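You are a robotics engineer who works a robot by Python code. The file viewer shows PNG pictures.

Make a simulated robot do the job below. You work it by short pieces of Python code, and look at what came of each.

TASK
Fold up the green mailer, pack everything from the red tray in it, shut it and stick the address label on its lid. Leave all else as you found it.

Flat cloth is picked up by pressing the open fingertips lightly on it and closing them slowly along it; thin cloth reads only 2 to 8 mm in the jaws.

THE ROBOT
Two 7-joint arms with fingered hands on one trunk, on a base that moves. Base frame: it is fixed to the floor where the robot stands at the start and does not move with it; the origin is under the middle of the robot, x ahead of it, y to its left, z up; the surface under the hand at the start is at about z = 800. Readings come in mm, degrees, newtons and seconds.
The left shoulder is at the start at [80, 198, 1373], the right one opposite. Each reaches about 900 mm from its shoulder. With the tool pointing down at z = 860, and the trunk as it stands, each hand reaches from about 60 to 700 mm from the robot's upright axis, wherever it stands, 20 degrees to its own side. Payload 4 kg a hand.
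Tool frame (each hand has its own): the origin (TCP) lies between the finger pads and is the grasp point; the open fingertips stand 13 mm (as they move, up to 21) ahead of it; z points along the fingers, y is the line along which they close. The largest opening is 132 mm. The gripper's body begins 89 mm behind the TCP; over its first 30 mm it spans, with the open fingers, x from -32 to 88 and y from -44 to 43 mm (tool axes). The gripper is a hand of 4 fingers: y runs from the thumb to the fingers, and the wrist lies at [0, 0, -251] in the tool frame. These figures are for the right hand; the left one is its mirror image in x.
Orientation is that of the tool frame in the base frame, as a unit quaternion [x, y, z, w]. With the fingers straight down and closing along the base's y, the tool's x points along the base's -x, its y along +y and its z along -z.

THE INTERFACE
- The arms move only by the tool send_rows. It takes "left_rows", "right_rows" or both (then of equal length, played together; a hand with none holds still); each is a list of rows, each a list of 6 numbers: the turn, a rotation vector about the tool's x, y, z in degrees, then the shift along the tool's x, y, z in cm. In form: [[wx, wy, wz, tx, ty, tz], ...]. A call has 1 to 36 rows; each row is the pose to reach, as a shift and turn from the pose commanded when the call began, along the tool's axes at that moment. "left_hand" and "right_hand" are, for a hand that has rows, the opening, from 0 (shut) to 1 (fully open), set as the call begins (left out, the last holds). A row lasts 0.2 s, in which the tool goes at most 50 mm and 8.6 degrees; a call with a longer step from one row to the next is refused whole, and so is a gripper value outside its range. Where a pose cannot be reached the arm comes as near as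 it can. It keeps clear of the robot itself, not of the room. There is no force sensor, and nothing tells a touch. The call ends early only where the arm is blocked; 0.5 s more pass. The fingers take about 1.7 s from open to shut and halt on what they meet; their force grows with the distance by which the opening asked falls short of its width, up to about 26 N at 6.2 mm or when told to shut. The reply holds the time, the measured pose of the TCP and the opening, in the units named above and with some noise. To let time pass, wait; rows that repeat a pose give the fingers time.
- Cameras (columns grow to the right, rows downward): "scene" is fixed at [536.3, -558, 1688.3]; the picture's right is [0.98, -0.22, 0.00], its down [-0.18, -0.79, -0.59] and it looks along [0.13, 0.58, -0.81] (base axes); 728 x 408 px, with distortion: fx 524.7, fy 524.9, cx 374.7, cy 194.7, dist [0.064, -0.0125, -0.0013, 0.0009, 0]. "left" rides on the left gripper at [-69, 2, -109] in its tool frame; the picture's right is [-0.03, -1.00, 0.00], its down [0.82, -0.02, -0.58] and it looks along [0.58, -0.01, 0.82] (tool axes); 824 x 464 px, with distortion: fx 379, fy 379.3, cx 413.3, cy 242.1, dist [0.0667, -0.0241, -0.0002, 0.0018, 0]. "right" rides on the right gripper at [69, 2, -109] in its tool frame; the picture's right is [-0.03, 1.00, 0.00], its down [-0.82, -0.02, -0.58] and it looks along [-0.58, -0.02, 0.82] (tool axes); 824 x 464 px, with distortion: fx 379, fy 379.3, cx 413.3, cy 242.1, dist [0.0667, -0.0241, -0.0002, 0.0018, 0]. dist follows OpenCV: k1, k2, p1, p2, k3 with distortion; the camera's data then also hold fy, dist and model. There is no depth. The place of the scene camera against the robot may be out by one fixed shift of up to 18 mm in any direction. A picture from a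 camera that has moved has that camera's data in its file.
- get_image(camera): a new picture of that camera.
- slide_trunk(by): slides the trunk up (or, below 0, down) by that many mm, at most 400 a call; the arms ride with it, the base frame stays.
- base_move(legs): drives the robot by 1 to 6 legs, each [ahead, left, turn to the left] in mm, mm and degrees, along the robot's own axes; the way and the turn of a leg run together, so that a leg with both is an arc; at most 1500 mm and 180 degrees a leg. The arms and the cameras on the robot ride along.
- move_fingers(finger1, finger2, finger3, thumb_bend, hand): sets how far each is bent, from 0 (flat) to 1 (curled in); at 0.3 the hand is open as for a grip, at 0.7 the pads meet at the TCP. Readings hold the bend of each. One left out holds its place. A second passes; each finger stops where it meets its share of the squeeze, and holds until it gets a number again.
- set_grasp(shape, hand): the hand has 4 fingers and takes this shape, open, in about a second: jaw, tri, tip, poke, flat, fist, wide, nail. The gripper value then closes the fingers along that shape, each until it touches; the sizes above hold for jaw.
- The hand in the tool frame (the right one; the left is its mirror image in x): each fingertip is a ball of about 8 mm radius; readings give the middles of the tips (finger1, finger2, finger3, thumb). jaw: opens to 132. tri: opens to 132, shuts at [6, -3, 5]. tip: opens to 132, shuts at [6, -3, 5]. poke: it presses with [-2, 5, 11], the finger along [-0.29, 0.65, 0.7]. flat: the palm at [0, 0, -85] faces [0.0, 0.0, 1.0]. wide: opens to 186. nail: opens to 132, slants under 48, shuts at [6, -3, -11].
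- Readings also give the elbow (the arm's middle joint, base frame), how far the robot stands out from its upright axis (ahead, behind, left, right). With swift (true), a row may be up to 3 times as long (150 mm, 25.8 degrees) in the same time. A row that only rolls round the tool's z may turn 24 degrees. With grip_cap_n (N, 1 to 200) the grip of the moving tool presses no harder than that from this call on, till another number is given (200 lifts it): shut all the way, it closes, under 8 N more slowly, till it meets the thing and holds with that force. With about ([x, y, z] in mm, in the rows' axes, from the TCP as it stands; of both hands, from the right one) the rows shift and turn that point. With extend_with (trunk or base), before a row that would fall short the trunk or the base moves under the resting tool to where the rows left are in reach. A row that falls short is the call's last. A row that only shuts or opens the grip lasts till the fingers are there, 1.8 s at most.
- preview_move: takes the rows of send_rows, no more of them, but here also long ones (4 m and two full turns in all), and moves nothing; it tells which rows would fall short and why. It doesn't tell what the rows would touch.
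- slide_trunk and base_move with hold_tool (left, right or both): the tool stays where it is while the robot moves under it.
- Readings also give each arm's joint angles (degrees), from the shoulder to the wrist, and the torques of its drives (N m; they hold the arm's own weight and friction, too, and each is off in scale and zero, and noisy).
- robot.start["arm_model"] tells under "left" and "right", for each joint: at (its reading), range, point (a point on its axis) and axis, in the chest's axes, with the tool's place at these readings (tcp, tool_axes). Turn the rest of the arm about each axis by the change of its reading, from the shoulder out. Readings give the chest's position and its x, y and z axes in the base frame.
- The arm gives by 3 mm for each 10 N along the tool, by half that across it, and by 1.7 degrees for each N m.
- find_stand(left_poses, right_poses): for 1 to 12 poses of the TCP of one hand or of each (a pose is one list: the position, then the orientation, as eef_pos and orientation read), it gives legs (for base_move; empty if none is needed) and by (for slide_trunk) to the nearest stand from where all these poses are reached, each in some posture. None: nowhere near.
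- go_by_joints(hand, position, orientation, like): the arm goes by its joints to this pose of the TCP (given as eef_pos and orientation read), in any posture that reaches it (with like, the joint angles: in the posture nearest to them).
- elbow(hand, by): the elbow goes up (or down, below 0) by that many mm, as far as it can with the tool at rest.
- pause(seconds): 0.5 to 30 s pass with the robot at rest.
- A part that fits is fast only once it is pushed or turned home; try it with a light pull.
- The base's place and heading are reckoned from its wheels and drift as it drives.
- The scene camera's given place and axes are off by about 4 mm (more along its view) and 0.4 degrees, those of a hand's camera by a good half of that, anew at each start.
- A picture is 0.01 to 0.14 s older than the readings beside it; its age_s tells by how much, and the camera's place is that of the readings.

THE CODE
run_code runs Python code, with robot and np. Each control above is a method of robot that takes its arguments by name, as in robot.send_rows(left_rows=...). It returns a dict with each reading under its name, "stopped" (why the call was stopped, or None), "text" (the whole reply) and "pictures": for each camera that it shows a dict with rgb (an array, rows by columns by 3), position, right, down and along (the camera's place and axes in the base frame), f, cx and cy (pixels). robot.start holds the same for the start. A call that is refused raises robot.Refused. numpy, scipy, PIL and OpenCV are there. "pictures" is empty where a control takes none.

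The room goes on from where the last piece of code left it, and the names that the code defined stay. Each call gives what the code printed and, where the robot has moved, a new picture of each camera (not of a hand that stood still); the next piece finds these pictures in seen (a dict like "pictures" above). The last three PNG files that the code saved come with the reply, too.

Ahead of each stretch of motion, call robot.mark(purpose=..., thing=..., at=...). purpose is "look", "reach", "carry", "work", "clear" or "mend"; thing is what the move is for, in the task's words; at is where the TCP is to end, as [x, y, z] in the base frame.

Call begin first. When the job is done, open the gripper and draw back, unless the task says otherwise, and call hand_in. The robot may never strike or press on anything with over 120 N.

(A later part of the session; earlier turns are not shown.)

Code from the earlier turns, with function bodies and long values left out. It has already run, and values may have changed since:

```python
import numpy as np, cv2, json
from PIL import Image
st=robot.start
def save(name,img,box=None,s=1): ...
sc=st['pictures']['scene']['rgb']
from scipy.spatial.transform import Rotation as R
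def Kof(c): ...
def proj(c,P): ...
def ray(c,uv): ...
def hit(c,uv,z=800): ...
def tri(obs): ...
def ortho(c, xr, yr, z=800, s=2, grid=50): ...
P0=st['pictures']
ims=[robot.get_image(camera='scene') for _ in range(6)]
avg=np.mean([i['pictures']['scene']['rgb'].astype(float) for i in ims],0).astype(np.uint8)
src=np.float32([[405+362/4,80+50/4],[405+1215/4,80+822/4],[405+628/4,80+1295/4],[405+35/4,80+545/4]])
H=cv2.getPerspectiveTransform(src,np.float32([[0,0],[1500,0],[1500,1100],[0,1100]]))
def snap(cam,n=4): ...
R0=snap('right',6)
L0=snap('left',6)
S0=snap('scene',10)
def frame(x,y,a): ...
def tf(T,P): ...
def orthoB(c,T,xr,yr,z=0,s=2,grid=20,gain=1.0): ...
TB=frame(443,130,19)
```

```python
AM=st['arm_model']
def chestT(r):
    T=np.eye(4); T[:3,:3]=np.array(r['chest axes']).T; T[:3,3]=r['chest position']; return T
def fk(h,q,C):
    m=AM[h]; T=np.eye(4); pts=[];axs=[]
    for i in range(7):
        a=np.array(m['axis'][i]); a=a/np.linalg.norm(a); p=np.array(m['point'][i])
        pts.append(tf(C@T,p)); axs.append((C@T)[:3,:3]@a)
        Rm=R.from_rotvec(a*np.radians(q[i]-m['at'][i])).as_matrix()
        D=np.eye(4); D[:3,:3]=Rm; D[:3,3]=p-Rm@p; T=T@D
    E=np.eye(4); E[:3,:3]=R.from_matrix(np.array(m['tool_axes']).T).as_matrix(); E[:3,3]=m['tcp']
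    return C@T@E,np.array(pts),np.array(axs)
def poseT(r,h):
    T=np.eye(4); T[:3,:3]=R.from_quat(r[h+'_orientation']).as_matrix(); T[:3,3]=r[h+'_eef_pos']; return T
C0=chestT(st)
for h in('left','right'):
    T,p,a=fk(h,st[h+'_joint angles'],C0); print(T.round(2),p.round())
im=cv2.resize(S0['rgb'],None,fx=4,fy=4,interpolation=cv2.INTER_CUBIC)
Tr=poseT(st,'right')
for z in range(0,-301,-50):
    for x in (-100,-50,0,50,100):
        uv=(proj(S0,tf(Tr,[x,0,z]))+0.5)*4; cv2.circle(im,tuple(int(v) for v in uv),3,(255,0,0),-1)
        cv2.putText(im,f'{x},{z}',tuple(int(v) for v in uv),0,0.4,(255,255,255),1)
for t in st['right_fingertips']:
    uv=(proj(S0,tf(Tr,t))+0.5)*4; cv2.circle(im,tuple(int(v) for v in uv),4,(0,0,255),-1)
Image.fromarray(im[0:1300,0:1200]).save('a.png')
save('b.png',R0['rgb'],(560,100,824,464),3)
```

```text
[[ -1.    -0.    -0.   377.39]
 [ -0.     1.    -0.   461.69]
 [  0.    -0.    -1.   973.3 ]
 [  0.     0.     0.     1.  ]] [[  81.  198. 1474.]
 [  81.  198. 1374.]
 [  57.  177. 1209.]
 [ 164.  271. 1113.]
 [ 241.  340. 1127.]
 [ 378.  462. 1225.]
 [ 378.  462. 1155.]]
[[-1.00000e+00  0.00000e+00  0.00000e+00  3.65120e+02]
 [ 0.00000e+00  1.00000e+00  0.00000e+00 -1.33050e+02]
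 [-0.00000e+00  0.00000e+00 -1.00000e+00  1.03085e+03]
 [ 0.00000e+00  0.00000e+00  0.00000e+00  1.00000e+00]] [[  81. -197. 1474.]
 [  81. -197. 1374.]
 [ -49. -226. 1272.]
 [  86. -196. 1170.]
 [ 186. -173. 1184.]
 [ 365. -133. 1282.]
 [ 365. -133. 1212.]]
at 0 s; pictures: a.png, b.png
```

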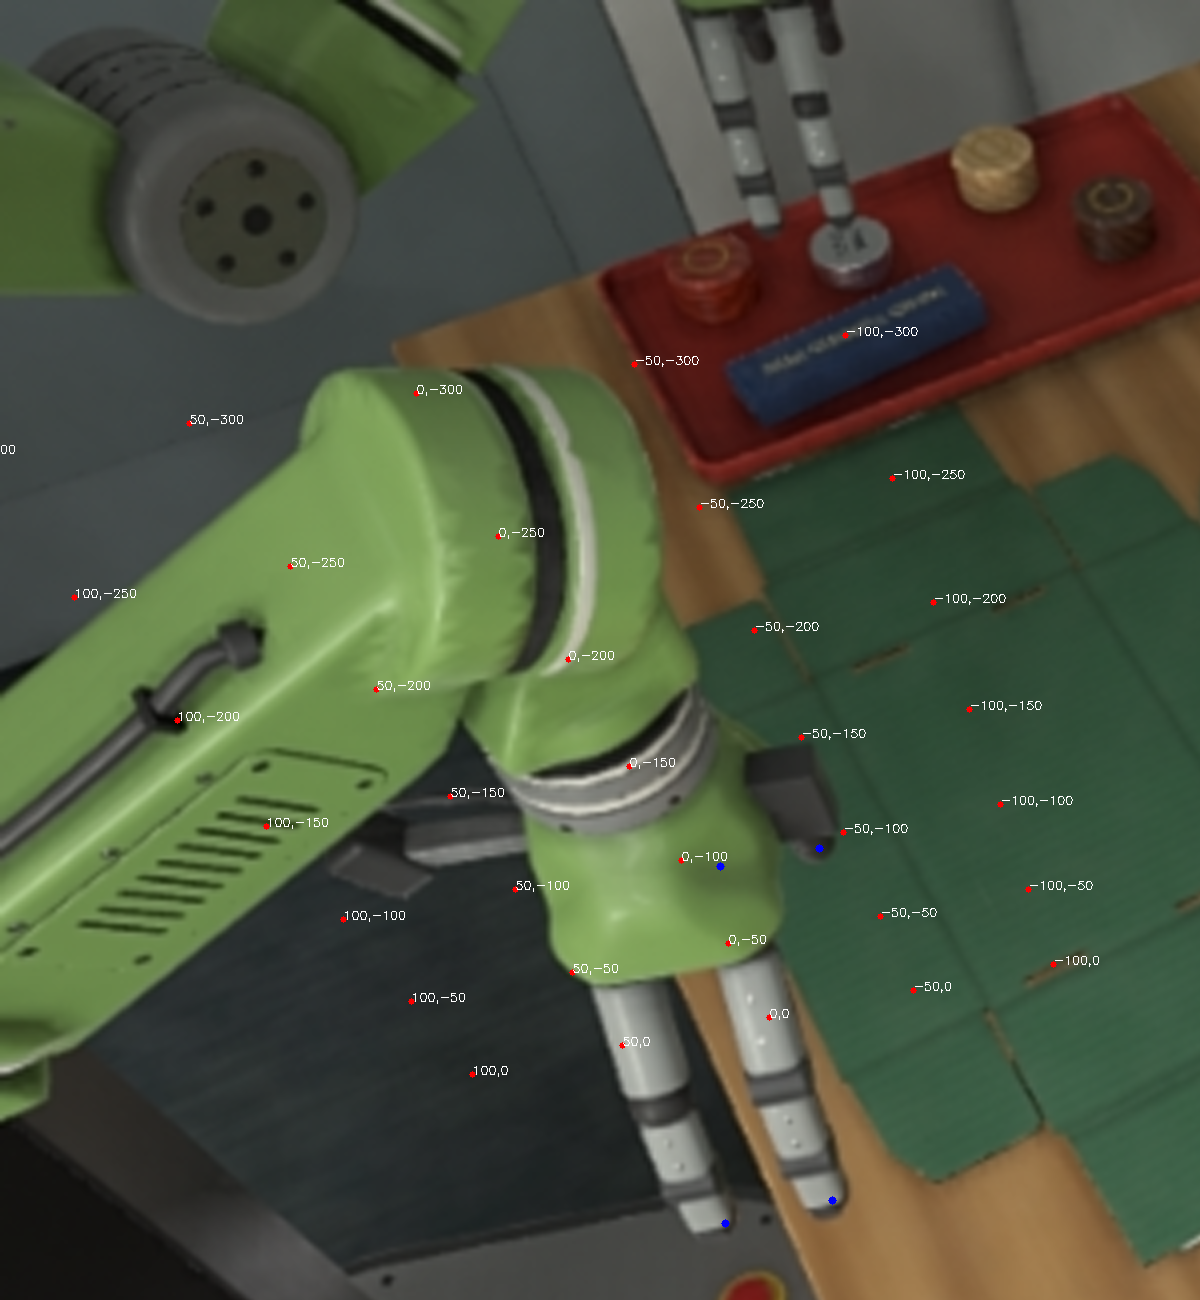

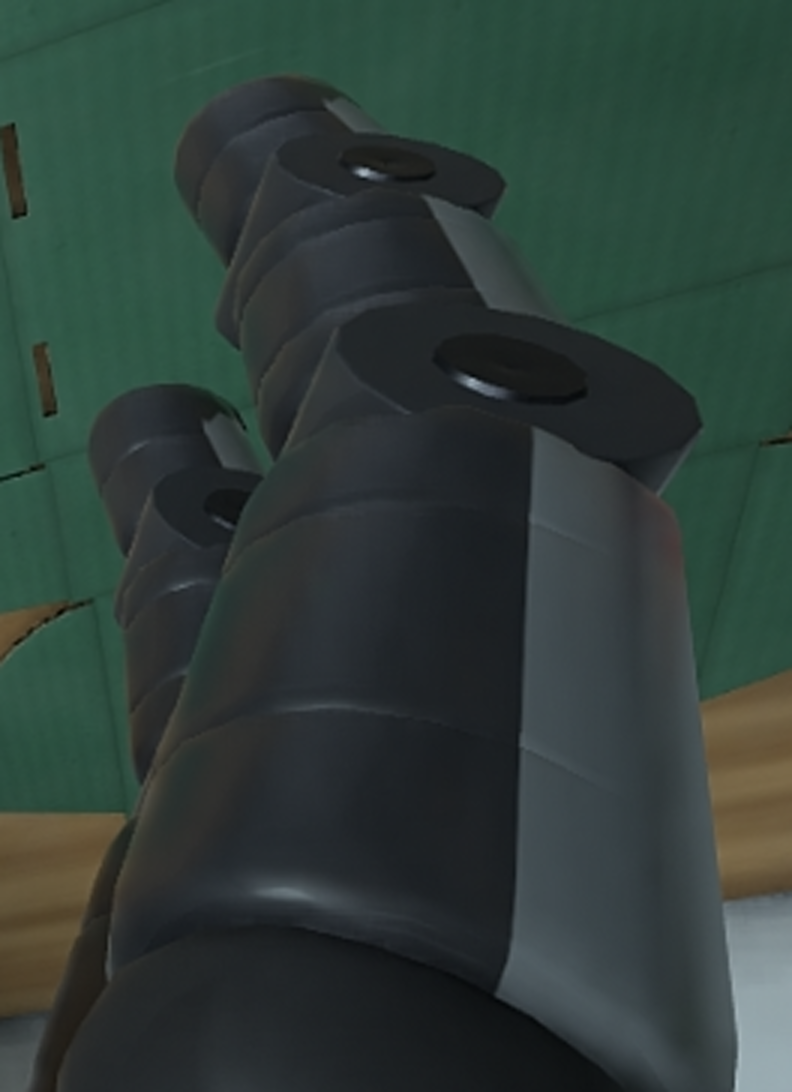

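```python
def inv(T): return np.linalg.inv(T)
def hitplane(c,uv,p0,n):
    d=ray(c,uv); return c['position']+d*((p0-c['position'])@n)/(d@n)
for uv,x in (((689.3,153.3),27),((730,222.3),28),((637,269),-9)):
    print(tf(inv(Tr),hitplane(R0,uv,tf(Tr,[x,0,0]),Tr[:3,0])).round(1))
def ik(h,T,C,q0,it=150):
    m=AM[h]; lo,hi=np.array(m['range']).T; q=np.array(q0,float)
    for _ in range(it):
        F,p,a=fk(h,q,C)
        e=np.r_[(T[:3,3]-F[:3,3])/200,R.from_matrix(T[:3,:3]@F[:3,:3].T).as_rotvec()]
        if np.linalg.norm(e)<1e-3: break
        J=np.vstack([np.cross(a,F[:3,3]-p).T/200,a.T])
        w=np.ones(7)
        for _2 in range(3):
            Jw=J*w; dq=w*(Jw.T@np.linalg.solve(Jw@Jw.T+1e-3*np.eye(6),e))
            bad=((q>=hi-1e-6)&(dq>0))|((q<=lo+1e-6)&(dq<0))
            if not bad.any(): break
            w[bad]=0
        dq=np.degrees(dq); dq*=min(1,10/max(np.abs(dq).max(),1e-9)); q=np.clip(q+dq,lo,hi)
    return q,np.linalg.norm(e[:3])*200,np.degrees(np.linalg.norm(e[3:]))
def ori(z,y):
    z=np.array(z,float); z/=np.linalg.norm(z); y=np.array(y,float); y-=z*(y@z); y/=np.linalg.norm(y)
    return np.array([np.cross(y,z),y,z]).T
def mk(Rm,p,off=(0,0,0)):
    T=np.eye(4); T[:3,:3]=Rm; T[:3,3]=np.array(p,float)-Rm@np.array(off,float); return T
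def sd(a): return np.sin(np.radians(a))
def cd(a): return np.cos(np.radians(a))
C1=frame(3,1.5,19); C1[2,3]=1373.6
tests={
 'R front edge vert':('right',mk(ori([0,0,-1],[1,0,0]),[-150,-50,10])),
 'R front edge vert y-':('right',mk(ori([0,0,-1],[-1,0,0]),[-150,-50,10])),
 'R front edge tilt20':('right',mk(ori([sd(20),0,-cd(20)],[1,0,0]),[-150,-50,10])),
 'R front edge tilt20 y-':('right',mk(ori([sd(20),0,-cd(20)],[-1,0,0]),[-150,-50,10])),
 'L hold':('left',mk(ori([0,-sd(20),-cd(20)],[0,1,0]),[30,70,15])),
 'L hold2':('left',mk(ori([0,-sd(20),-cd(20)],[1,0,0]),[30,70,15])),
 'L hold3':('left',mk(ori([0,-sd(20),-cd(20)],[-1,0,0]),[30,70,15])),
 'L dust':('left',mk(ori([0,-sd(20),-cd(20)],[0,1,0]),[245,170,10])),
 'L dust-':('left',mk(ori([0,-sd(20),-cd(20)],[0,-1,0]),[245,170,10])),
 'L dust 60':('left',mk(ori([0,-sd(60),-cd(60)],[0,1,0]),[200,100,60])),
 'L back 90':('left',mk(ori([0,-1,0],[1,0,0]),[90,90,110])),
 'L back 90-':('left',mk(ori([0,-1,0],[-1,0,0]),[90,90,110])),
 'R ears':('right',mk(ori([0,sd(50),-cd(50)],[1,0,0]),[0,-160,40])),
 'R ears-':('right',mk(ori([0,sd(50),-cd(50)],[-1,0,0]),[0,-160,40])),
}
for n,(h,T) in tests.items():
    o=[]
    for C in (C0,C1):
        q,e,ea=ik(h,TB@T,C,st[h+'_joint angles']); o.append(f'{q.round().astype(int)} {e:.0f} {ea:.0f}')
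    print(n,' | '.join(o))
```

```text
[ 27.   73.3 -13.3]
[ 28.   60.5 -48.1]
[ -9.   69.6 -17.1]
R front edge vert [-44  -4   3 102 135 126 161] 0 0 | [-29 -15   2 114 136 126 165] 0 0
R front edge vert y- [-44 -27  50  69 143 113 -12] 0 0 | [-29 -40  50  82 143 113  -8] 0 0
R front edge tilt20 [-48  -3 -19 123 141 104 172] 13 5 | [-30 -13 -20 133 143 104 172] 19 8
R front edge tilt20 y- [-53 -35  38  89 142  90   8] 0 0 | [-41 -46  36  99 140  89  17] 0 0
L hold [ 26  12  -4  93 132 164 172] 70 28 | [  1  30 -19  90 131 164 172] 89 33
L hold2 [ 15  -6  16  88 160 118 147] 0 0 | [ -9   7  12  77 163 112 153] 0 0
L hold3 [107 -40  -4 122 144 164 172] 224 55 | [ 31  36  -9  23 160 164 172] 168 94
L dust [ 29  37  -5  71 124 164 172] 150 22 | [  7  41  -5  67 123 164 172] 193 25
L dust- [ 25  49 -15  48 164 101  52] 23 5 | [ 50  59 -26   2 164 164 172] 361 147
L dust 60 [ 36  49 -20  53 164 156 172] 110 21 | [ 13  44  -7  51 157 164 172] 165 23
L back 90 [ 40  47  -6  15 164 164  62] 53 21 | [ 15  53 -18  33 164 164  74] 79 28
L back 90- [ 44  70 -15   6 160 164 172] 150 76 | [ 21  65  -8   2 164 164 172] 144 76
R ears [ -1  28  -5  68 164 142 111] 39 10 | [ 24  20 -10  81 164 147 104] 18 6
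R ears- [ -1  28  -5  68 164 143 -69] 40 10 | [ 24  24 -18  85 164 147 -76] 20 5
at 0 s; pictures: none, as the robot has not moved
```

```python
def gam(im,g=0.55): return (255*(im/255.)**g).astype(np.uint8)
save('a.png',gam(L0['rgb']),(400,220,824,464),3)
save('b.png',gam(S0['rgb']),(0,150,300,408),4)
save('c.png',gam(R0['rgb']),(0,0,500,464),2)
iTB=inv(TB)
for z in (0,150,300): print(z,hit(S0,(187,326),z).round(),hit(S0,(88,318),z).round(),hit(S0,(195,298),z).round(), 'L',hit(L0,(780,340),z).round(),hit(L0,(824,300),z).round())
for z in (0,300,600,750): print(z,tf(iTB,hit(L0,(552,305),z)).round(),tf(iTB,hit(L0,(590,300),z)).round(),tf(iTB,hit(L0,(585,400),z)).round())
```

```text
0 [ 76. 252.   0.] [-242.  356.    0.] [104. 349.   0.] L [ -776. -1061.     0.] [ -551. -1095.     0.]
150 [117. 180. 150.] [-172.  275.  150.] [142. 269. 150.] L [-606. -849.  150.] [-413. -878.  150.]
300 [158. 108. 300.] [-103.  194.  300.] [180. 188. 300.] L [-437. -637.  300.] [-275. -662.  300.]
0 [-1073.   119.  -800.] [-1088.   -22.  -800.] [-1760.    40.  -800.]
300 [-744.  173. -500.] [-755.   72. -500.] [-1241.   116.  -500.]
600 [-415.  228. -200.] [-422.  165. -200.] [-721.  193. -200.]
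750 [-251.  255.  -50.] [-256.  212.  -50.] [-462.  231.  -50.]
at 0 s; pictures: a.png, b.png, c.png
```

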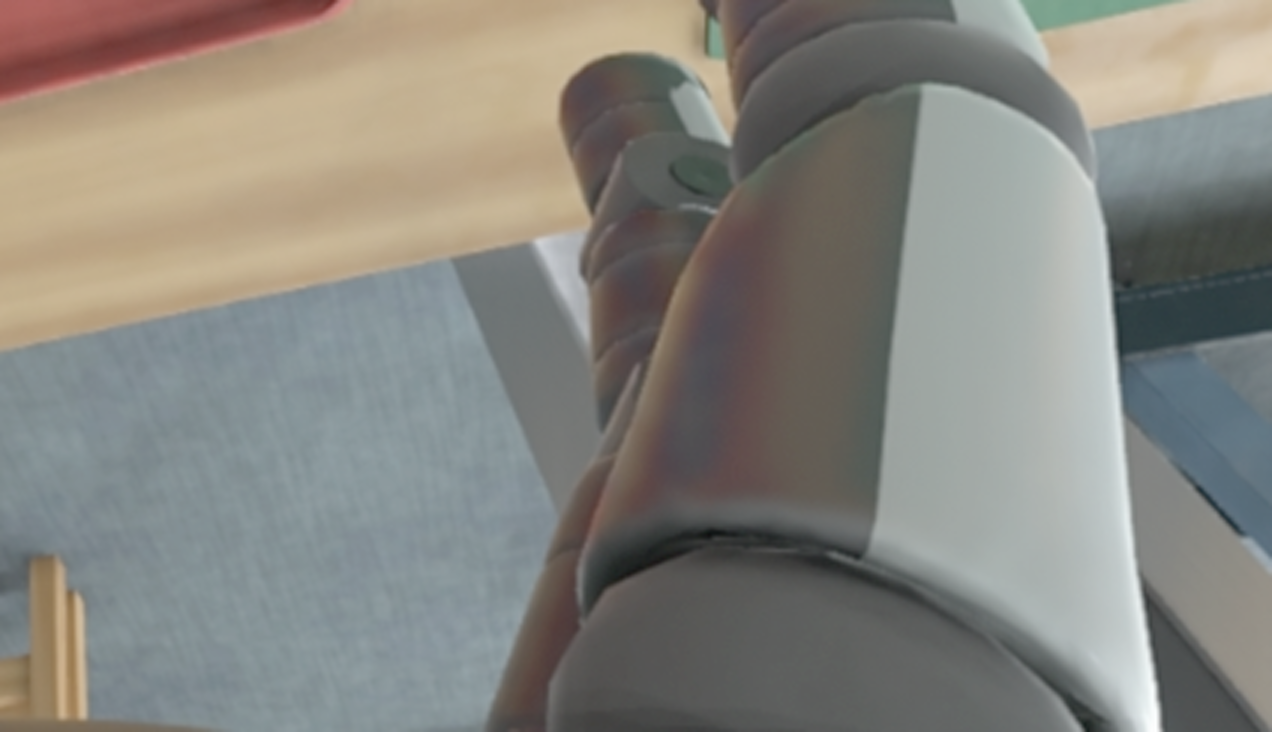

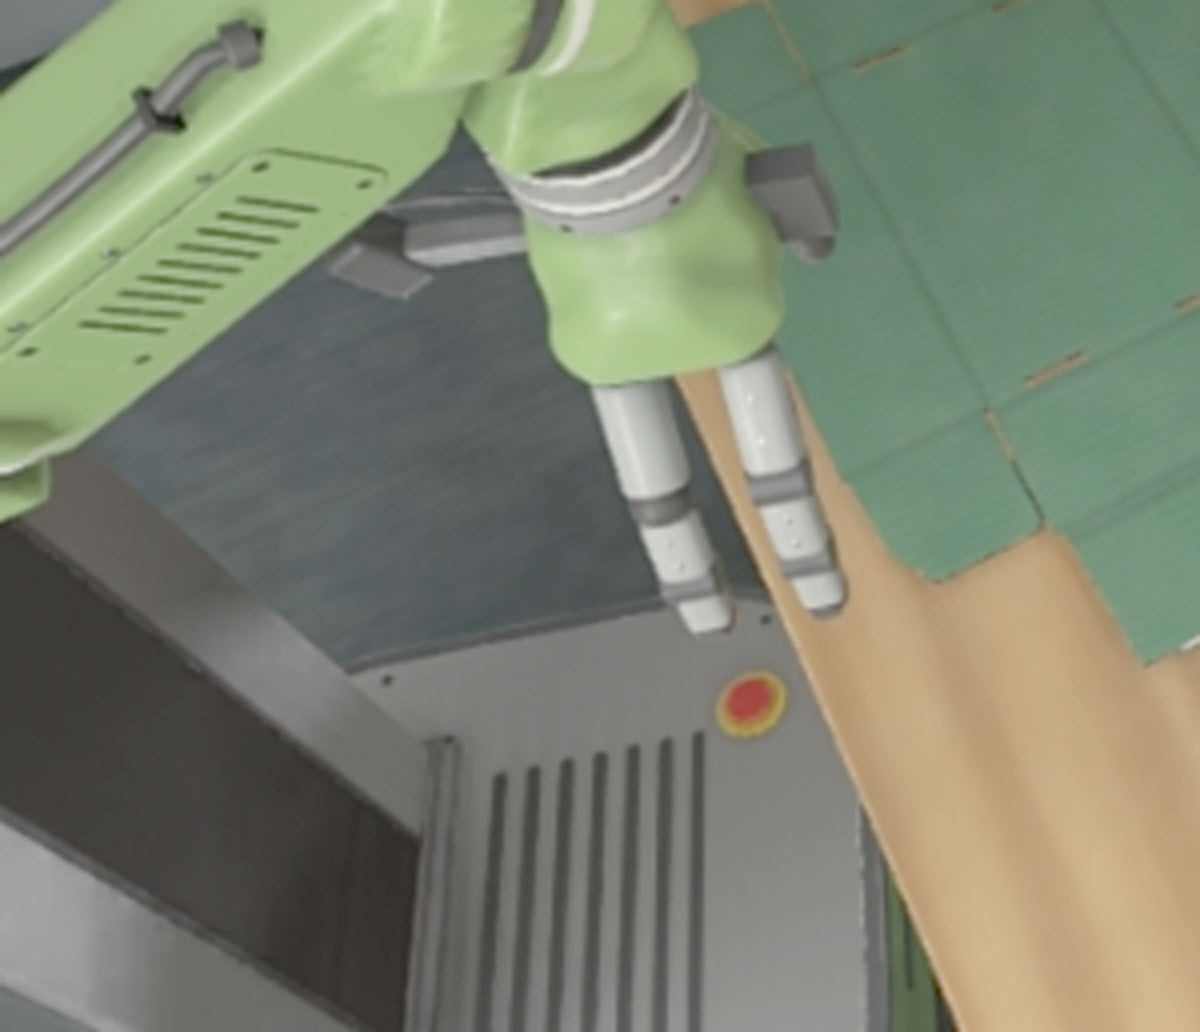

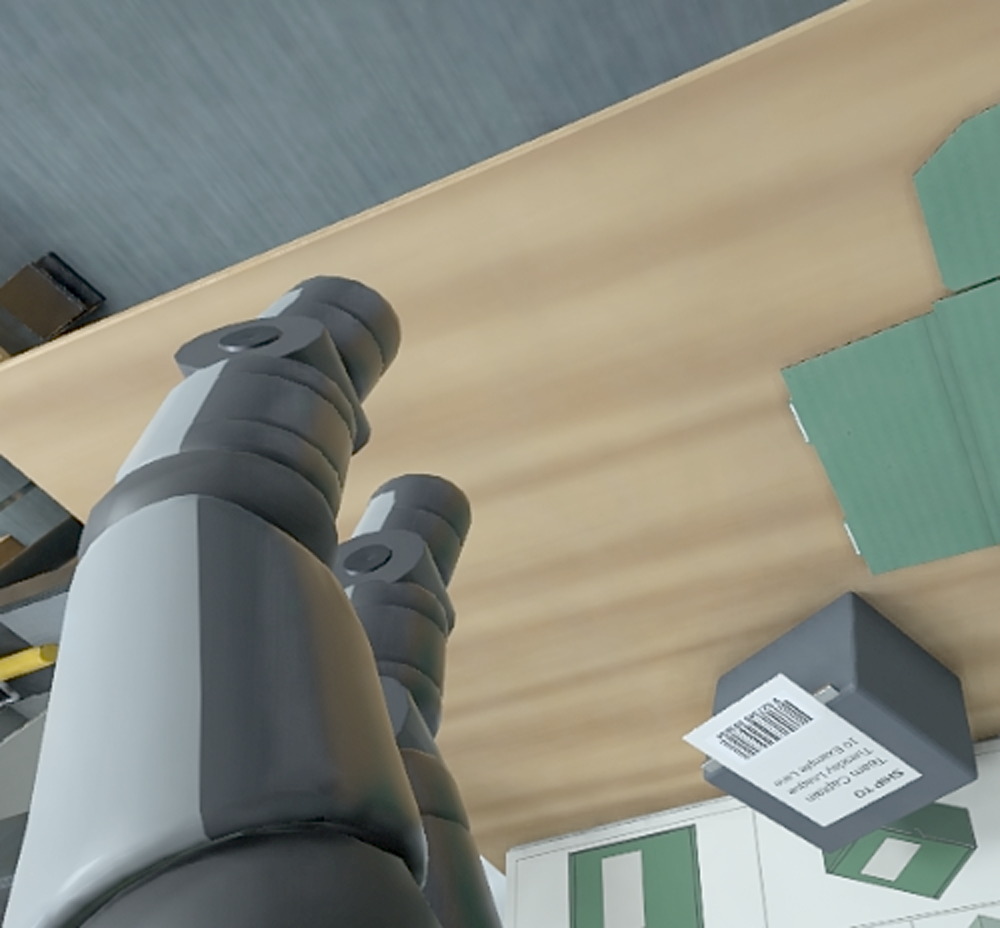

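```python
from scipy.interpolate import PchipInterpolator, CubicSpline
last=st; cmd={h:poseT(st,h) for h in('left','right')}
def sync(r,hs=('left','right')):
    for h in hs: cmd[h]=poseT(r,h)
def rep(r,hs=('left','right')):
    global last; last=r
    print('t',r['clock'],'stopped',r['stopped'],'chest',r['chest position'])
    for h in hs:
        T=poseT(r,h); B=inv(TB)@T; d=(inv(TB)[:3,:3]@(T[:3,3]-cmd[h][:3,3]))
        da=np.degrees(inv(TB)[:3,:3]@R.from_matrix(T[:3,:3]@cmd[h][:3,:3].T).as_rotvec())
        print(h,'box',B[:3,3].round(1),'err',d.round(1),da.round(1),'w',r[h+'_width'],'q',np.round(r[h+'_joint angles']).astype(int),'tq',r[h+'_joint torques'])
        print('   tips',tf(B,r[h+'_fingertips']).round(1).tolist())
robot.mark(purpose='reach',thing='green mailer',at=[447,3,1029])
r=robot.base_move(legs=[[60,0,19]]); sync(r); rep(r); print(r['text'])
```

```text
t 2.1 stopped None chest [59.4, 12.5, 1374.0]
left box [-27.3 476.3 172.1] err [0. 0. 0.] [0. 0. 0.] w 131.8 q [ 42 -11  55  74 106 164 154] tq [-0.86, 10.1, 13.14, 6.8, 0.15, -0.01, 0.24]
   tips [[-9.4, 550.0, 166.4], [-45.9, 550.3, 166.8], [-44.7, 402.5, 166.8], [-9.1, 401.9, 167.4]]
right box [ -36.5 -119.1  228.9] err [0. 0. 0.] [0. 0. 0.] w 131.9 q [-13 -53  94  76 106 164  28] tq [-0.28, 2.98, 12.08, 5.57, -0.09, 0.11, 0.02]
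   tips [[-55.0, -44.8, 223.5], [-18.7, -44.2, 223.4], [-18.3, -192.7, 223.7], [-53.2, -193.3, 223.4]]
clock: 2.1
left_eef_pos: [262.1, 571.5, 972.1]
left_orientation: [-0.166, 0.986, -0.001, -0.002]
left_width: 131.8
left_shape: jaw
left_bend: [0.3, 0.3, 0.3, 0.3]
left_fingertips: [[-18.1, 73.6, 5.5], [18.4, 74.0, 5.3], [17.5, -73.8, 5.5], [-18.1, -74.5, 4.7]]
left_joint angles: [41.7, -11.2, 55.3, 73.9, 105.7, 164.0, 154.0]
left_joint torques: [-0.86, 10.1, 13.14, 6.8, 0.15, -0.01, 0.24]
left_elbow: [123.5, 318.0, 1111.5]
right_eef_pos: [447.3, 5.5, 1028.9]
right_orientation: [-0.167, 0.986, -0.001, -0.001]
right_width: 131.9
right_shape: jaw
right_bend: [0.3, 0.3, 0.3, 0.3]
right_fingertips: [[18.2, 74.4, 5.3], [-18.1, 74.9, 5.3], [-17.9, -73.6, 5.3], [17.0, -74.1, 5.7]]
right_joint angles: [-12.7, -52.9, 94.4, 76.5, 105.7, 163.9, 28.5]
right_joint torques: [-0.28, 2.98, 12.08, 5.57, -0.09, 0.11, 0.02]
right_elbow: [203.7, -148.9, 1168.6]
trunk travel left (down, up): [-783.0, 57.0]
robot x, y, heading: [58.6, 12.7, 19.1]
stands out: [472.0, 275.0, 545.0, 290.0]
chest position: [59.4, 12.5, 1374.0]
chest axes: [[0.9444, 0.3288, -0.0014], [-0.3288, 0.9444, -0.001], [0.001, 0.0014, 1.0]]
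at 2 s; pictures: scene, right, left
```

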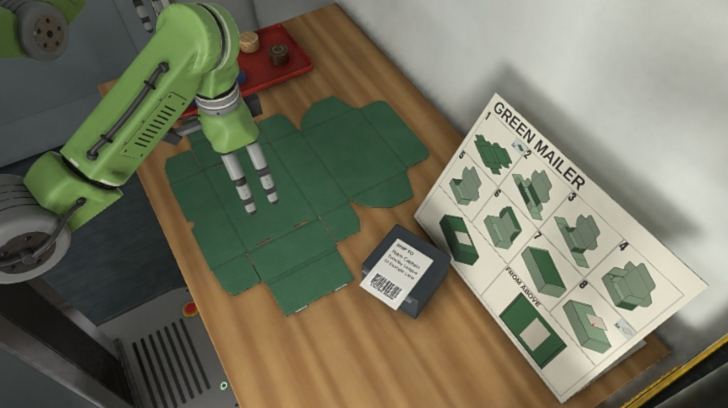

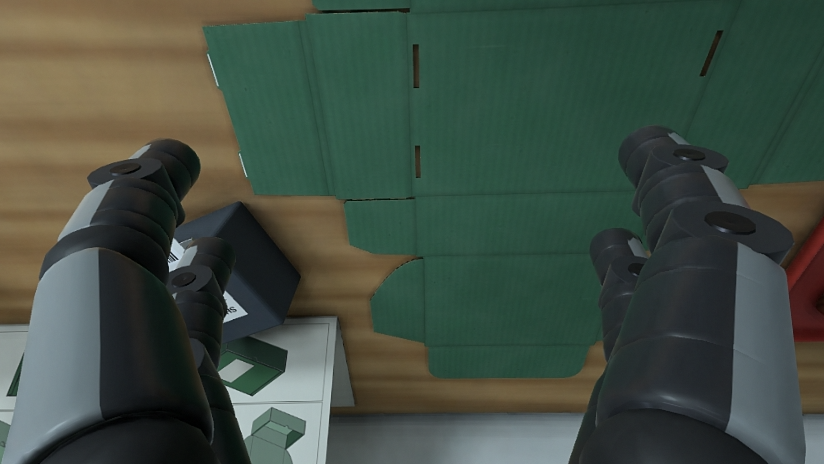

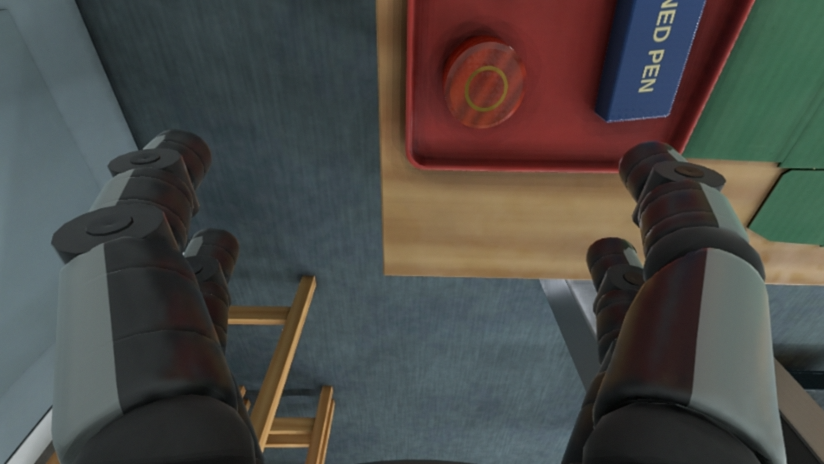

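```python
R1=snap('right',6); L1=snap('left',6); S1=snap('scene',8)
Image.fromarray(orthoB(R1,TB,(-120,400),(-320,240),2,2.4,gain=1.6)).save('a.png')
Image.fromarray(orthoB(S1,TB,(-220,120),(-300,300),2,2.4,gain=1.6)).save('b.png')
def spline(Ts,ts=None,n=None,v=42,w=7.5,ease=True,off=(0,0,0)):
    """smooth path through poses Ts (first = present); returns function of s in 0..1 and the rows needed"""
    off=np.array(off,float)
    P=np.array([tf(T,off) for T in Ts]); Q=R.from_matrix([T[:3,:3] for T in Ts]).as_quat()
    for i in range(1,len(Q)):
        if Q[i]@Q[i-1]<0: Q[i]*=-1
    ang=np.degrees(2*np.arccos(np.clip(np.sum(Q[1:]*Q[:-1],1),-1,1)))
    seg=np.maximum(np.maximum(np.linalg.norm(np.diff(P,axis=0),axis=1)/v,ang/w),1e-3) if ts is None else np.array(ts,float)
    t=np.r_[0,np.cumsum(seg)]; N=t[-1]; t=t/N
    fp=PchipInterpolator(t,P); fq=PchipInterpolator(t,Q)
    def f(s):
        q=fq(s); return mk(R.from_quat(q/np.linalg.norm(q)).as_matrix(),fp(s),off)
    return f,N
def easing(n,e=1.0):
    if n<=3 or e==0: return np.arange(1,n+1)/n
    wv=np.minimum(1,np.minimum(np.arange(n)+0.7,n-np.arange(n)-0.3)/(e+0.7)); return np.cumsum(wv)/wv.sum()
def torows(h,Ts,T0=None):
    T0=cmd[h] if T0 is None else T0
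    o=[]
    for T in Ts:
        D=inv(T0)@T; o.append(list(np.degrees(R.from_matrix(D[:3,:3]).as_rotvec()))+list(D[:3,3]/10))
    return [[float(x) for x in r] for r in o]
def steps(h,Ts):
    A=[cmd[h]]+list(Ts)
    return max(np.linalg.norm(a[:3,3]-b[:3,3]) for a,b in zip(A,A[1:])),max(np.degrees(R.from_matrix(a[:3,:3].T@b[:3,:3]).magnitude()) for a,b in zip(A,A[1:]))
def plan(left=None,right=None,v=45,w=8,n=None,tl=None,tr=None,e=1.0,offl=(0,0,0),offr=(0,0,0)):
    fs={}
    for h,W,ts,off in(('left',left,tl,offl),('right',right,tr,offr)):
        if W: fs[h]=spline([cmd[h]]+[TB@T for T in W],ts,v=v,w=w,off=off)
    if n is None: n=max(1,int(np.ceil(max(N for f,N in fs.values())))+(1 if e else 0))
    while True:
        P={h:[f(min(s,1)) for s in easing(n,e)] for h,(f,N) in fs.items()}
        if all(steps(h,P[h])[0]<49.5 and steps(h,P[h])[1]<8.5 for h in P): return P
        n+=1
def check(P,verbose=False):
    C=chestT(last)
    for h,Ts in P.items():
        q=last[h+'_joint angles']; worst=0
        for i,T in enumerate(Ts):
            q,e,ea=ik(h,T,C,q); worst=max(worst,e,ea)
            if verbose: print(h,i,(inv(TB)@T)[:3,3].round(),q.round(),round(e),round(ea))
        print(h,len(Ts),'rows; ik worst',round(worst,1),'end q',q.round())
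    n=len(next(iter(P.values())))
    if n<=36: print(robot.preview_move(**{h+'_rows':torows(h,Ts) for h,Ts in P.items()})['text'])
def go(P,quiet=False,**kw):
    n=len(next(iter(P.values())))
    for i in range(0,n,36):
        a={h+'_rows':torows(h,Ts[i:i+36]) for h,Ts in P.items()}
        r=robot.send_rows(**a,**(kw if i==0 else {}))
        for h,Ts in P.items(): cmd[h]=Ts[i:i+36][-1]
        if r['stopped']: print('STOPPED',r['text']); break
    global last; last=r
    if not quiet or r['stopped']: rep(r,tuple(P.keys()))
    return r
def down(yaw,tu=0,tv=0):
    """tool down, tool y at angle yaw from +u; wrist leaned by tu toward +u and tv toward +v (degrees)"""
    R0_=ori([0,0,-1],[cd(yaw),sd(yaw),0])
    return R.from_rotvec(np.radians([-tv,tu,0])).as_matrix()@R0_
print((inv(TB)@cmd['left']).round(2)); print(down(90).round(2), down(180,-10,-15)[:,2].round(2))
P=plan(left=[mk(down(30),[0,330,170]),mk(down(-30),[25,170,150]),mk(down(-90),[40,50,70])],right=[mk(down(135,-5,-6),[-100,-100,160]),mk(down(180,-10,-12),[-140,-55,45])])
check(P,True)
```

```text
[[ -1.    -0.    -0.   -27.31]
 [ -0.     1.    -0.   476.34]
 [  0.    -0.    -1.   172.1 ]
 [  0.     0.     0.     1.  ]]
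[[-1.  0.  0.]
 [ 0.  1.  0.]
 [ 0.  0. -1.]] [ 0.17  0.26 -0.95]
left 0 [-26. 469. 172.] [ 41. -12.  56.  74. 106. 163. 152.] 0 0
left 1 [-22. 450. 172.] [ 38. -15.  58.  74. 107. 162. 147.] 0 0
left 2 [-18. 431. 172.] [ 36. -18.  60.  75. 108. 161. 142.] 0 0
left 3 [-15. 412. 172.] [ 33. -20.  62.  75. 109. 160. 138.] 0 0
left 4 [-11. 393. 171.] [ 30. -23.  64.  75. 110. 160. 133.] 0 0
left 5 [ -8. 374. 171.] [ 27. -25.  66.  76. 111. 159. 130.] 0 0
left 6 [ -4. 354. 171.] [ 24. -27.  67.  76. 111. 158. 126.] 0 0
left 7 [ -1. 334. 170.] [ 21. -28.  68.  76. 112. 157. 123.] 0 0
left 8 [  3. 314. 169.] [ 17. -29.  69.  77. 113. 156. 120.] 0 0
left 9 [  6. 292. 168.] [ 14. -30.  69.  77. 114. 155. 117.] 0 0
left 10 [ 10. 270. 166.] [ 10. -31.  69.  77. 115. 154. 113.] 0 0
left 11 [ 13. 248. 164.] [  6. -31.  69.  76. 116. 153. 110.] 0 0
left 12 [ 17. 226. 161.] [  2. -31.  69.  75. 117. 151. 107.] 0 0
left 13 [ 20. 205. 157.] [ -1. -30.  69.  74. 119. 149. 103.] 0 0
left 14 [ 23. 185. 153.] [ -4. -29.  69.  73. 120. 148. 100.] 0 0
left 15 [ 25. 167. 149.] [ -7. -28.  68.  72. 121. 146.  97.] 0 0
left 16 [ 28. 149. 143.] [-10. -27.  67.  71. 123. 144.  94.] 0 0
left 17 [ 30. 132. 136.] [-13. -26.  66.  70. 125. 142.  91.] 0 0
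left 18 [ 32. 115. 126.] [-15. -24.  64.  68. 127. 139.  88.] 0 0
left 19 [ 34.  99. 115.] [-17. -22.  62.  67. 129. 136.  85.] 0 0
left 20 [ 36.  84. 103.] [-20. -20.  60.  65. 131. 133.  81.] 0 0
left 21 [38. 69. 90.] [-22. -18.  58.  63. 134. 129.  77.] 0 0
left 22 [39. 55. 76.] [-23. -16.  56.  61. 136. 126.  72.] 0 0
left 23 [40. 50. 70.] [-24. -15.  55.  60. 137. 124.  71.] 0 0
left 24 rows; ik worst 0.1 end q [-24. -15.  55.  60. 137. 124.  71.]
right 0 [ -39. -119.  227.] [-13. -52.  93.  77. 107. 163.  28.] 0 0
right 1 [ -45. -117.  223.] [-13. -53.  91.  81. 109. 161.  26.] 0 0
right 2 [ -51. -115.  218.] [-13. -54.  88.  84. 111. 159.  24.] 0 0
right 3 [ -57. -114.  213.] [-13. -55.  86.  88. 114. 157.  22.] 0 0
right 4 [ -63. -112.  207.] [-14. -55.  83.  91. 116. 155.  21.] 0 0
right 5 [ -69. -110.  201.] [-14. -56.  80.  94. 119. 152.  19.] 0 0
right 6 [ -74. -109.  195.] [-14. -56.  77.  96. 121. 150.  18.] 0 0
right 7 [ -80. -107.  188.] [-14. -57.  75.  99. 124. 147.  16.] 0 0
right 8 [ -85. -105.  182.] [-15. -57.  72. 101. 127. 145.  15.] 0 0
right 9 [ -90. -103.  175.] [-15. -57.  69. 103. 129. 142.  14.] 0 0
right 10 [ -95. -102.  167.] [-15. -57.  67. 105. 131. 139.  13.] 0 0
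right 11 [-100. -100.  160.] [-16. -58.  64. 106. 134. 136.  12.] 0 0
right 12 [-105.  -98.  152.] [-17. -58.  62. 108. 136. 133.  11.] 0 0
right 13 [-109.  -95.  144.] [-18. -58.  59. 109. 138. 129.  10.] 0 0
right 14 [-113.  -92.  135.] [-18. -58.  57. 110. 140. 126.   9.] 0 0
right 15 [-117.  -89.  126.] [-19. -58.  55. 111. 143. 122.   8.] 0 0
right 16 [-121.  -85.  116.] [-21. -58.  52. 111. 145. 118.   8.] 0 0
right 17 [-124.  -81.  106.] [-22. -58.  50. 111. 147. 115.   7.] 0 0
right 18 [-128.  -77.   95.] [-23. -57.  48. 111. 149. 111.   6.] 0 0
right 19 [-131.  -72.   84.] [-24. -57.  46. 111. 151. 107.   5.] 0 0
right 20 [-134.  -67.   73.] [-26. -57.  44. 111. 153. 103.   4.] 0 0
right 21 [-136.  -62.   62.] [-27. -56.  42. 110. 155.  99.   3.] 0 0
right 22 [-139.  -57.   50.] [-28. -56.  41. 109. 157.  95.   1.] 0 0
right 23 [-140.  -55.   45.] [-29. -55.  40. 108. 158.  94.   1.] 0 0
right 24 rows; ik worst 0.0 end q [-29. -55.  40. 108. 158.  94.   1.]
left hand would fall short: row 24 (row 24: joint 7 at its end (1 is at the shoulder); short by 7.0 mm and 243.0 degrees; another posture of the arm reaches the last pose; with extend_with the robot looks for a place from which the rows are in reach)
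left fingertips at the last pose, as now bent (base frame): [[472.0, 113.0, 866.0], [506.0, 124.0, 866.0], [458.0, 264.0, 866.0], [424.0, 252.0, 866.0]]
right fingertips at the last pose, as now bent (base frame): [[265.0, -7.0, 825.0], [252.0, 26.0, 832.0], [391.0, 71.0, 858.0], [403.0, 38.0, 850.0]]
at 2 s; pictures: scene, a.png, b.png
```

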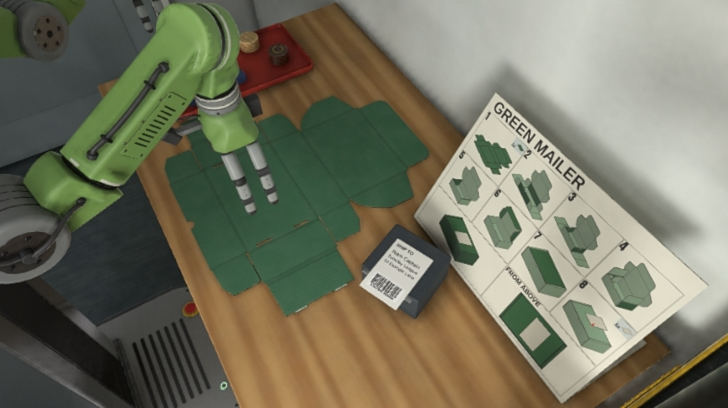

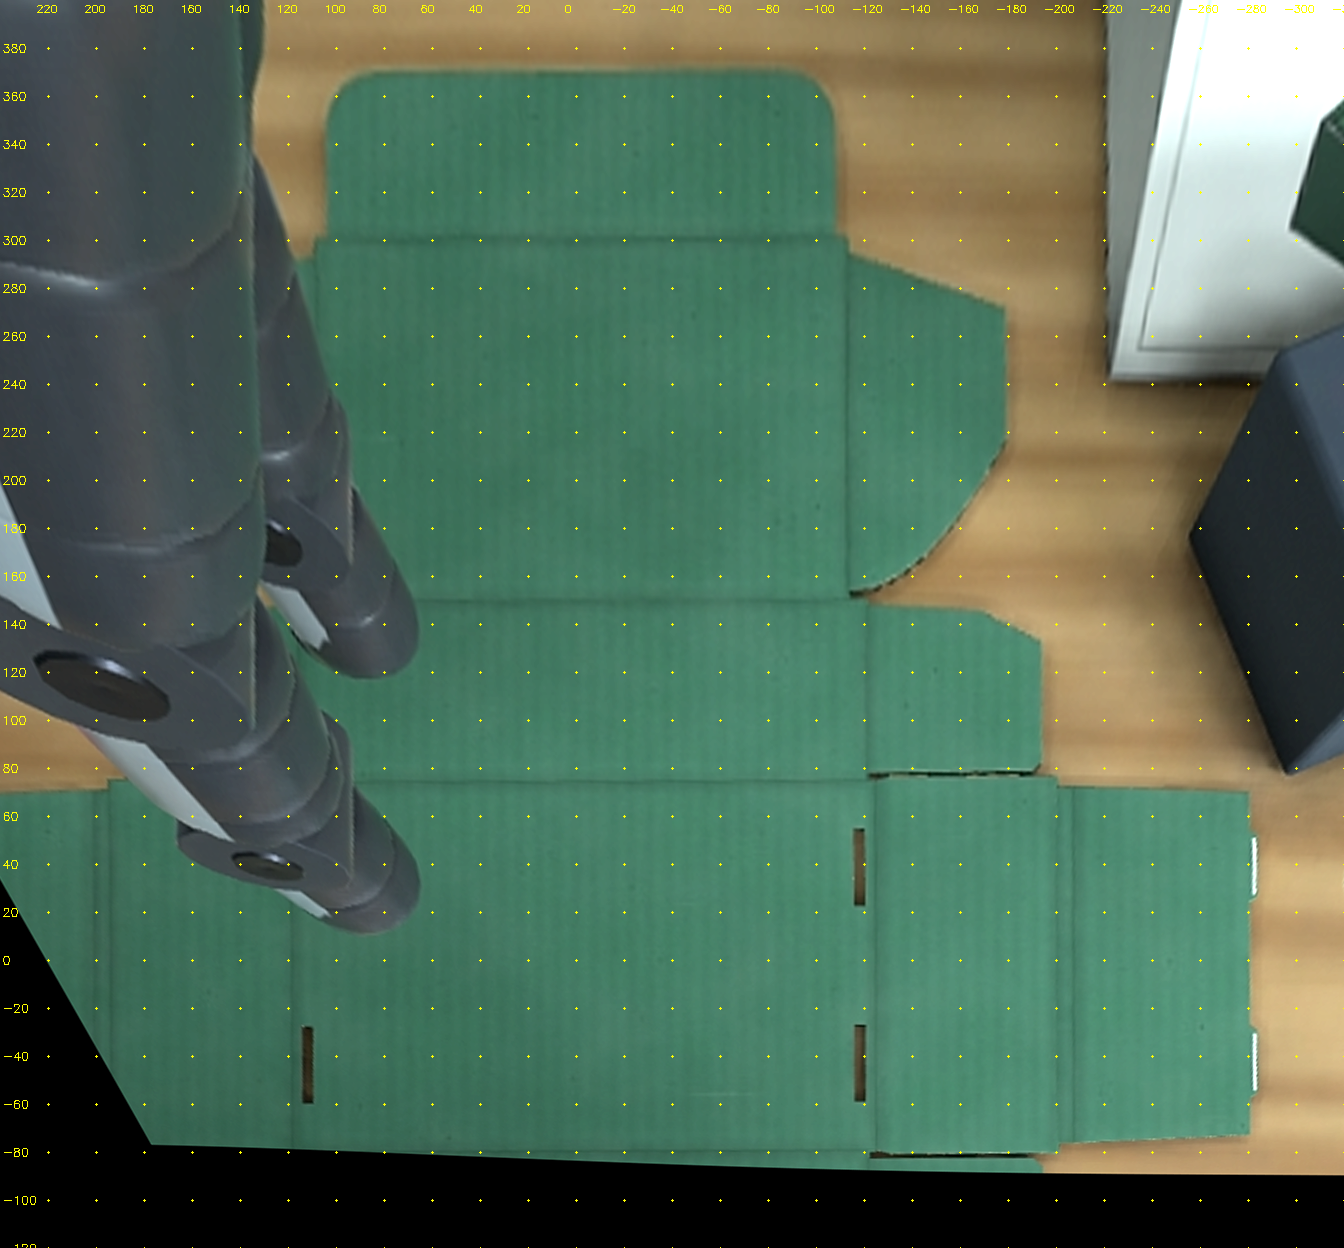

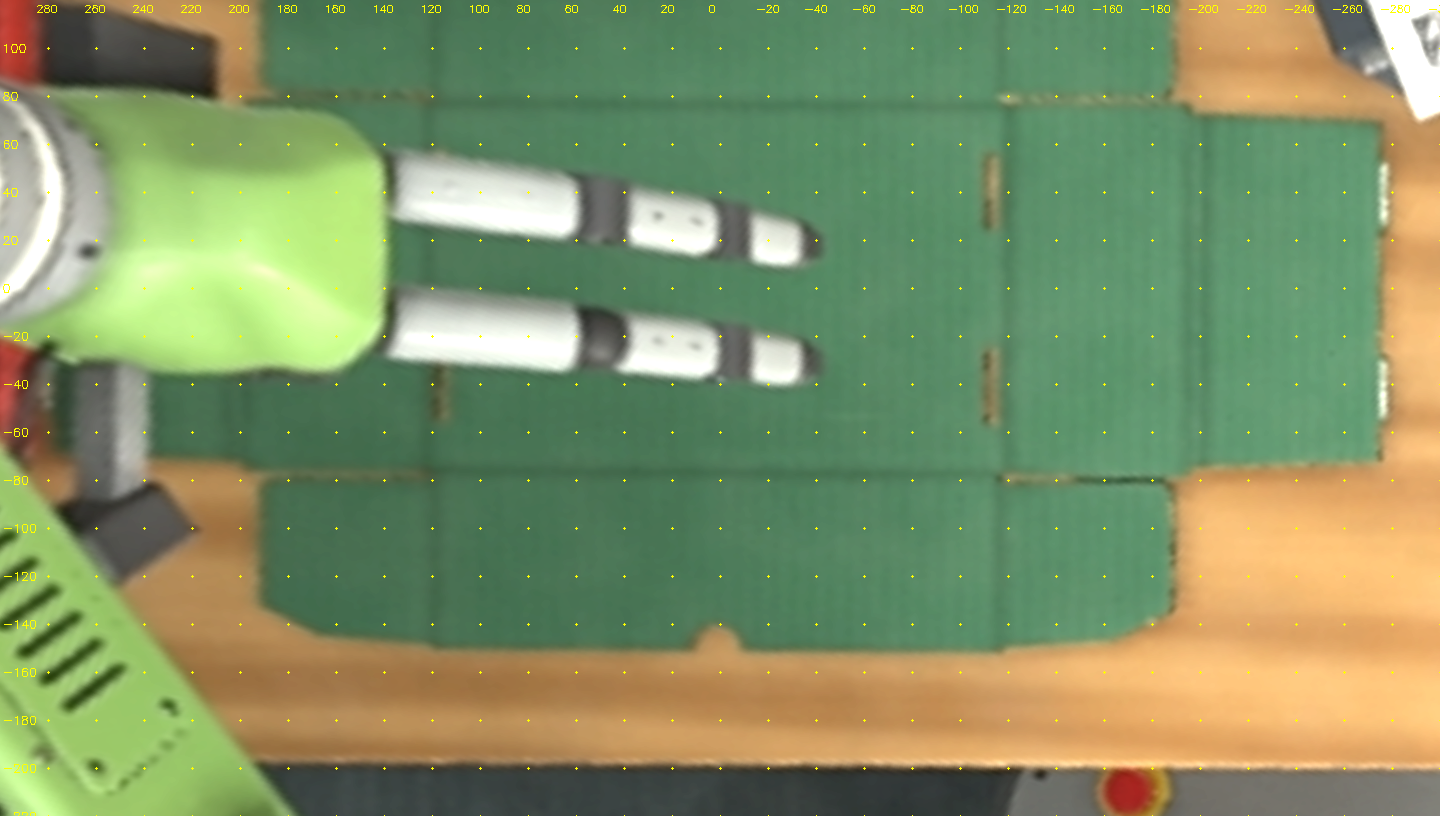

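```python
p=tf(TB,[-1.5,-3,0]); TB=frame(p[0],p[1],19.1); iTB=inv(TB)
SOFF=TB[:3,:3]@np.array([-1.5,-4.5,0])
_snap=snap
def snap(cam,n=4):
    c=_snap(cam,n)
    if cam=='scene': c['position']=c['position']+SOFF
    return c
def torows(h,Ts,T0=None):
    T0=cmd[h] if T0 is None else T0
    o=[]; prev=np.zeros(3)
    for T in Ts:
        D=inv(T0)@T; rv=np.degrees(R.from_matrix(D[:3,:3]).as_rotvec()); a=np.linalg.norm(rv)
        if a>90:
            alt=rv*(a-360)/a
            if np.linalg.norm(alt-prev)<np.linalg.norm(rv-prev): rv=alt
        prev=rv; o.append(list(rv)+list(D[:3,3]/10))
    return [[float(x) for x in r] for r in o]
def mark(purpose,thing,P,h=None):
    h=h or list(P.keys())[-1]
    robot.mark(purpose=purpose,thing=thing,at=[float(round(x)) for x in P[h][-1][:3,3]])
P=plan(left=[mk(down(30),[0,330,170]),mk(down(-30),[25,170,140]),mk(down(-90),[42,50,45])],right=[mk(down(135,-5,-4),[-100,-100,160]),mk(down(180,-10,-6),[-140,-55,40])])
pv=robot.preview_move(**{h+'_rows':torows(h,Ts) for h,Ts in P.items()}); print(pv['text'])
if 'short' not in pv['text']:
    mark('reach','green mailer, front wall',P)
    robot.set_grasp(shape='nail',hand='right')
    r=go(P,left_hand=0.72,right_hand=40/132)
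    print(r['right_fingertips'],r['right_bend'],r['left_fingertips'],r['left_bend'],r['left_elbow'],r['right_elbow'])
```

```text
every row is in reach
left fingertips at the last pose, as now bent (base frame): [[474.0, 110.0, 841.0], [508.0, 122.0, 841.0], [459.0, 262.0, 841.0], [425.0, 250.0, 841.0]]
right fingertips at the last pose, as now bent (base frame): [[265.0, -12.0, 821.0], [253.0, 22.0, 825.0], [391.0, 68.0, 851.0], [403.0, 34.0, 847.0]]
t 8.8 stopped None chest [60.8, 9.6, 1371.2]
left box [43.  48.4 44.3] err [ 1.  -1.6 -0.7] [ 0.3 -0.2  0. ] w 92.5 q [-25 -16  58  53 141 116  76] tq [-0.42, 9.71, 12.82, 7.18, 0.0, -0.06, 0.31]
   tips [[25.2, -6.6, 38.2], [61.3, -6.8, 39.2], [61.4, 103.1, 38.6], [25.3, 102.7, 38.8]]
right box [-140.1  -56.6   40.7] err [-0.1 -1.6  0.7] [-0.2 -0.1 -0.3] w 39.0 q [-36 -50  34 112 147 102   5] tq [-0.17, -1.83, 6.82, 6.05, -0.14, -0.02, 0.03]
   tips [[-169.7, -75.2, 45.1], [-169.6, -39.1, 48.1], [-114.0, -39.7, 57.8], [-114.8, -75.4, 53.5]]
[[18.0, 28.1, -11.4], [-18.2, 28.0, -10.7], [-18.4, -28.4, -10.5], [17.6, -27.4, -10.0]] [0.62, 0.62, 0.62, 0.46] [[-17.8, 55.1, 5.7], [18.3, 55.3, 4.8], [18.4, -54.6, 6.1], [-17.7, -54.2, 5.8]] [0.41, 0.41, 0.41, 0.43] [161.6, 214.9, 1109.0] [121.4, -263.8, 1092.0]
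at 9 s; pictures: scene, right, left
```

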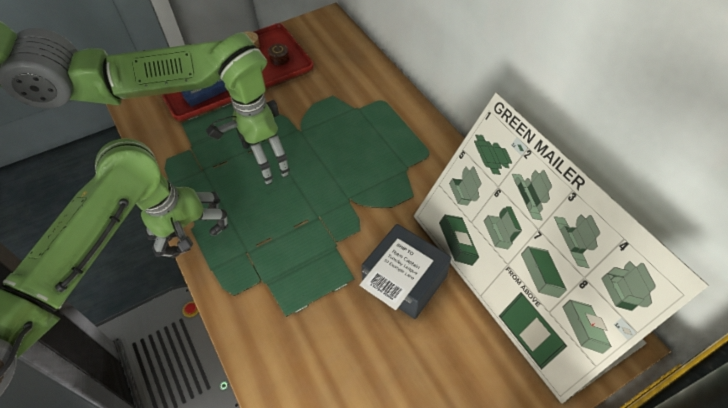

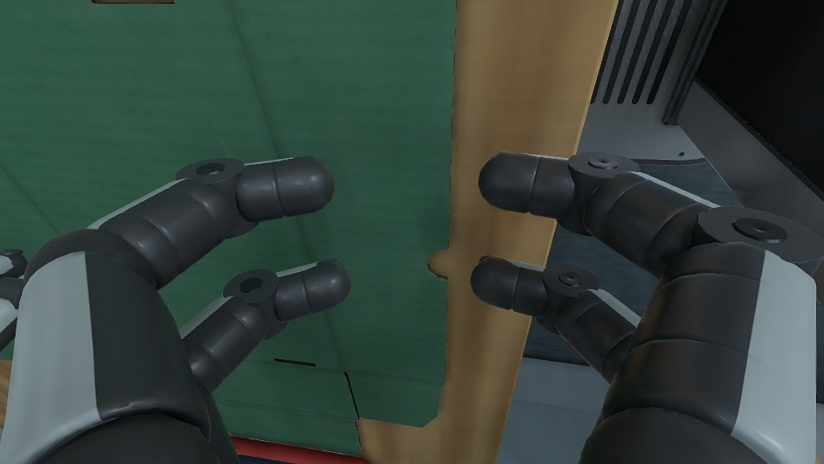

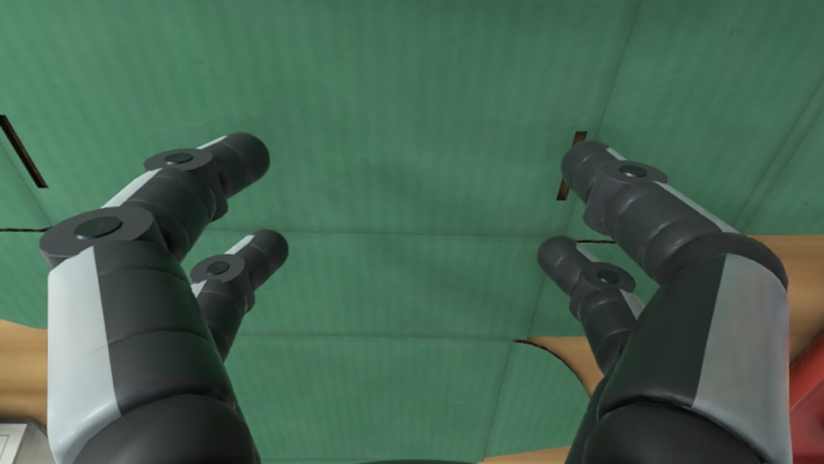

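```python
R2=snap('right',8); L2=snap('left',6)
save('a.png',gam(R2['rgb'],0.6),(170,130,640,350),3.2)
Image.fromarray(orthoB(R2,TB,(-210,-40),(-130,140),3,5,gain=1.6,grid=10)).save('b.png')
Image.fromarray(orthoB(L2,TB,(-40,260),(-140,200),3,3.5,gain=1.3)).save('c.png')
Tr=poseT(last,'right')
for uv,x in (((603,162),27),((760,230),28),((211,168),27),((568,279),-9),((251,285),-9),((497,153),18),((312,156),18),((487,256),-18),((336,259),-18)):
    print(uv,tf(inv(Tr),hitplane(R2,uv,tf(Tr,[x,0,0]),Tr[:3,0])).round(1))
print([proj(R2,tf(Tr,t)).round() for t in last['right_fingertips']])
Tl=poseT(last,'left')
for uv,x in (((178,158),-27),((97,227),-28),((634,171),-27)):
    print(uv,tf(inv(Tl),hitplane(L2,uv,tf(Tl,[x,0,0]),Tl[:3,0])).round(1))
print([proj(L2,tf(Tl,t)).round() for t in last['left_fingertips']])
```

```text
(603, 162) [ 27.   52.6 -15.6]
(760, 230) [ 28.   66.5 -50. ]
(211, 168) [ 27.  -52.  -13.5]
(568, 279) [ -9.   49.6 -20.6]
(251, 285) [ -9.  -48.6 -20.7]
(497, 153) [18.  31.5 14.6]
(312, 156) [ 18.  -32.8  15.8]
(487, 256) [-18.   29.5   3.4]
(336, 259) [-18.  -27.5   3.4]
[array([501., 188.]), array([489., 281.]), array([327., 284.]), array([312., 191.])]
(178, 158) [-27.   63.9 -13.3]
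(97, 227) [-28.   61.1 -48.6]
(634, 171) [-27.  -58.3 -15.1]
[array([246., 163.]), array([267., 253.]), array([554., 257.]), array([580., 170.])]
at 9 s; pictures: a.png, b.png, c.png
```

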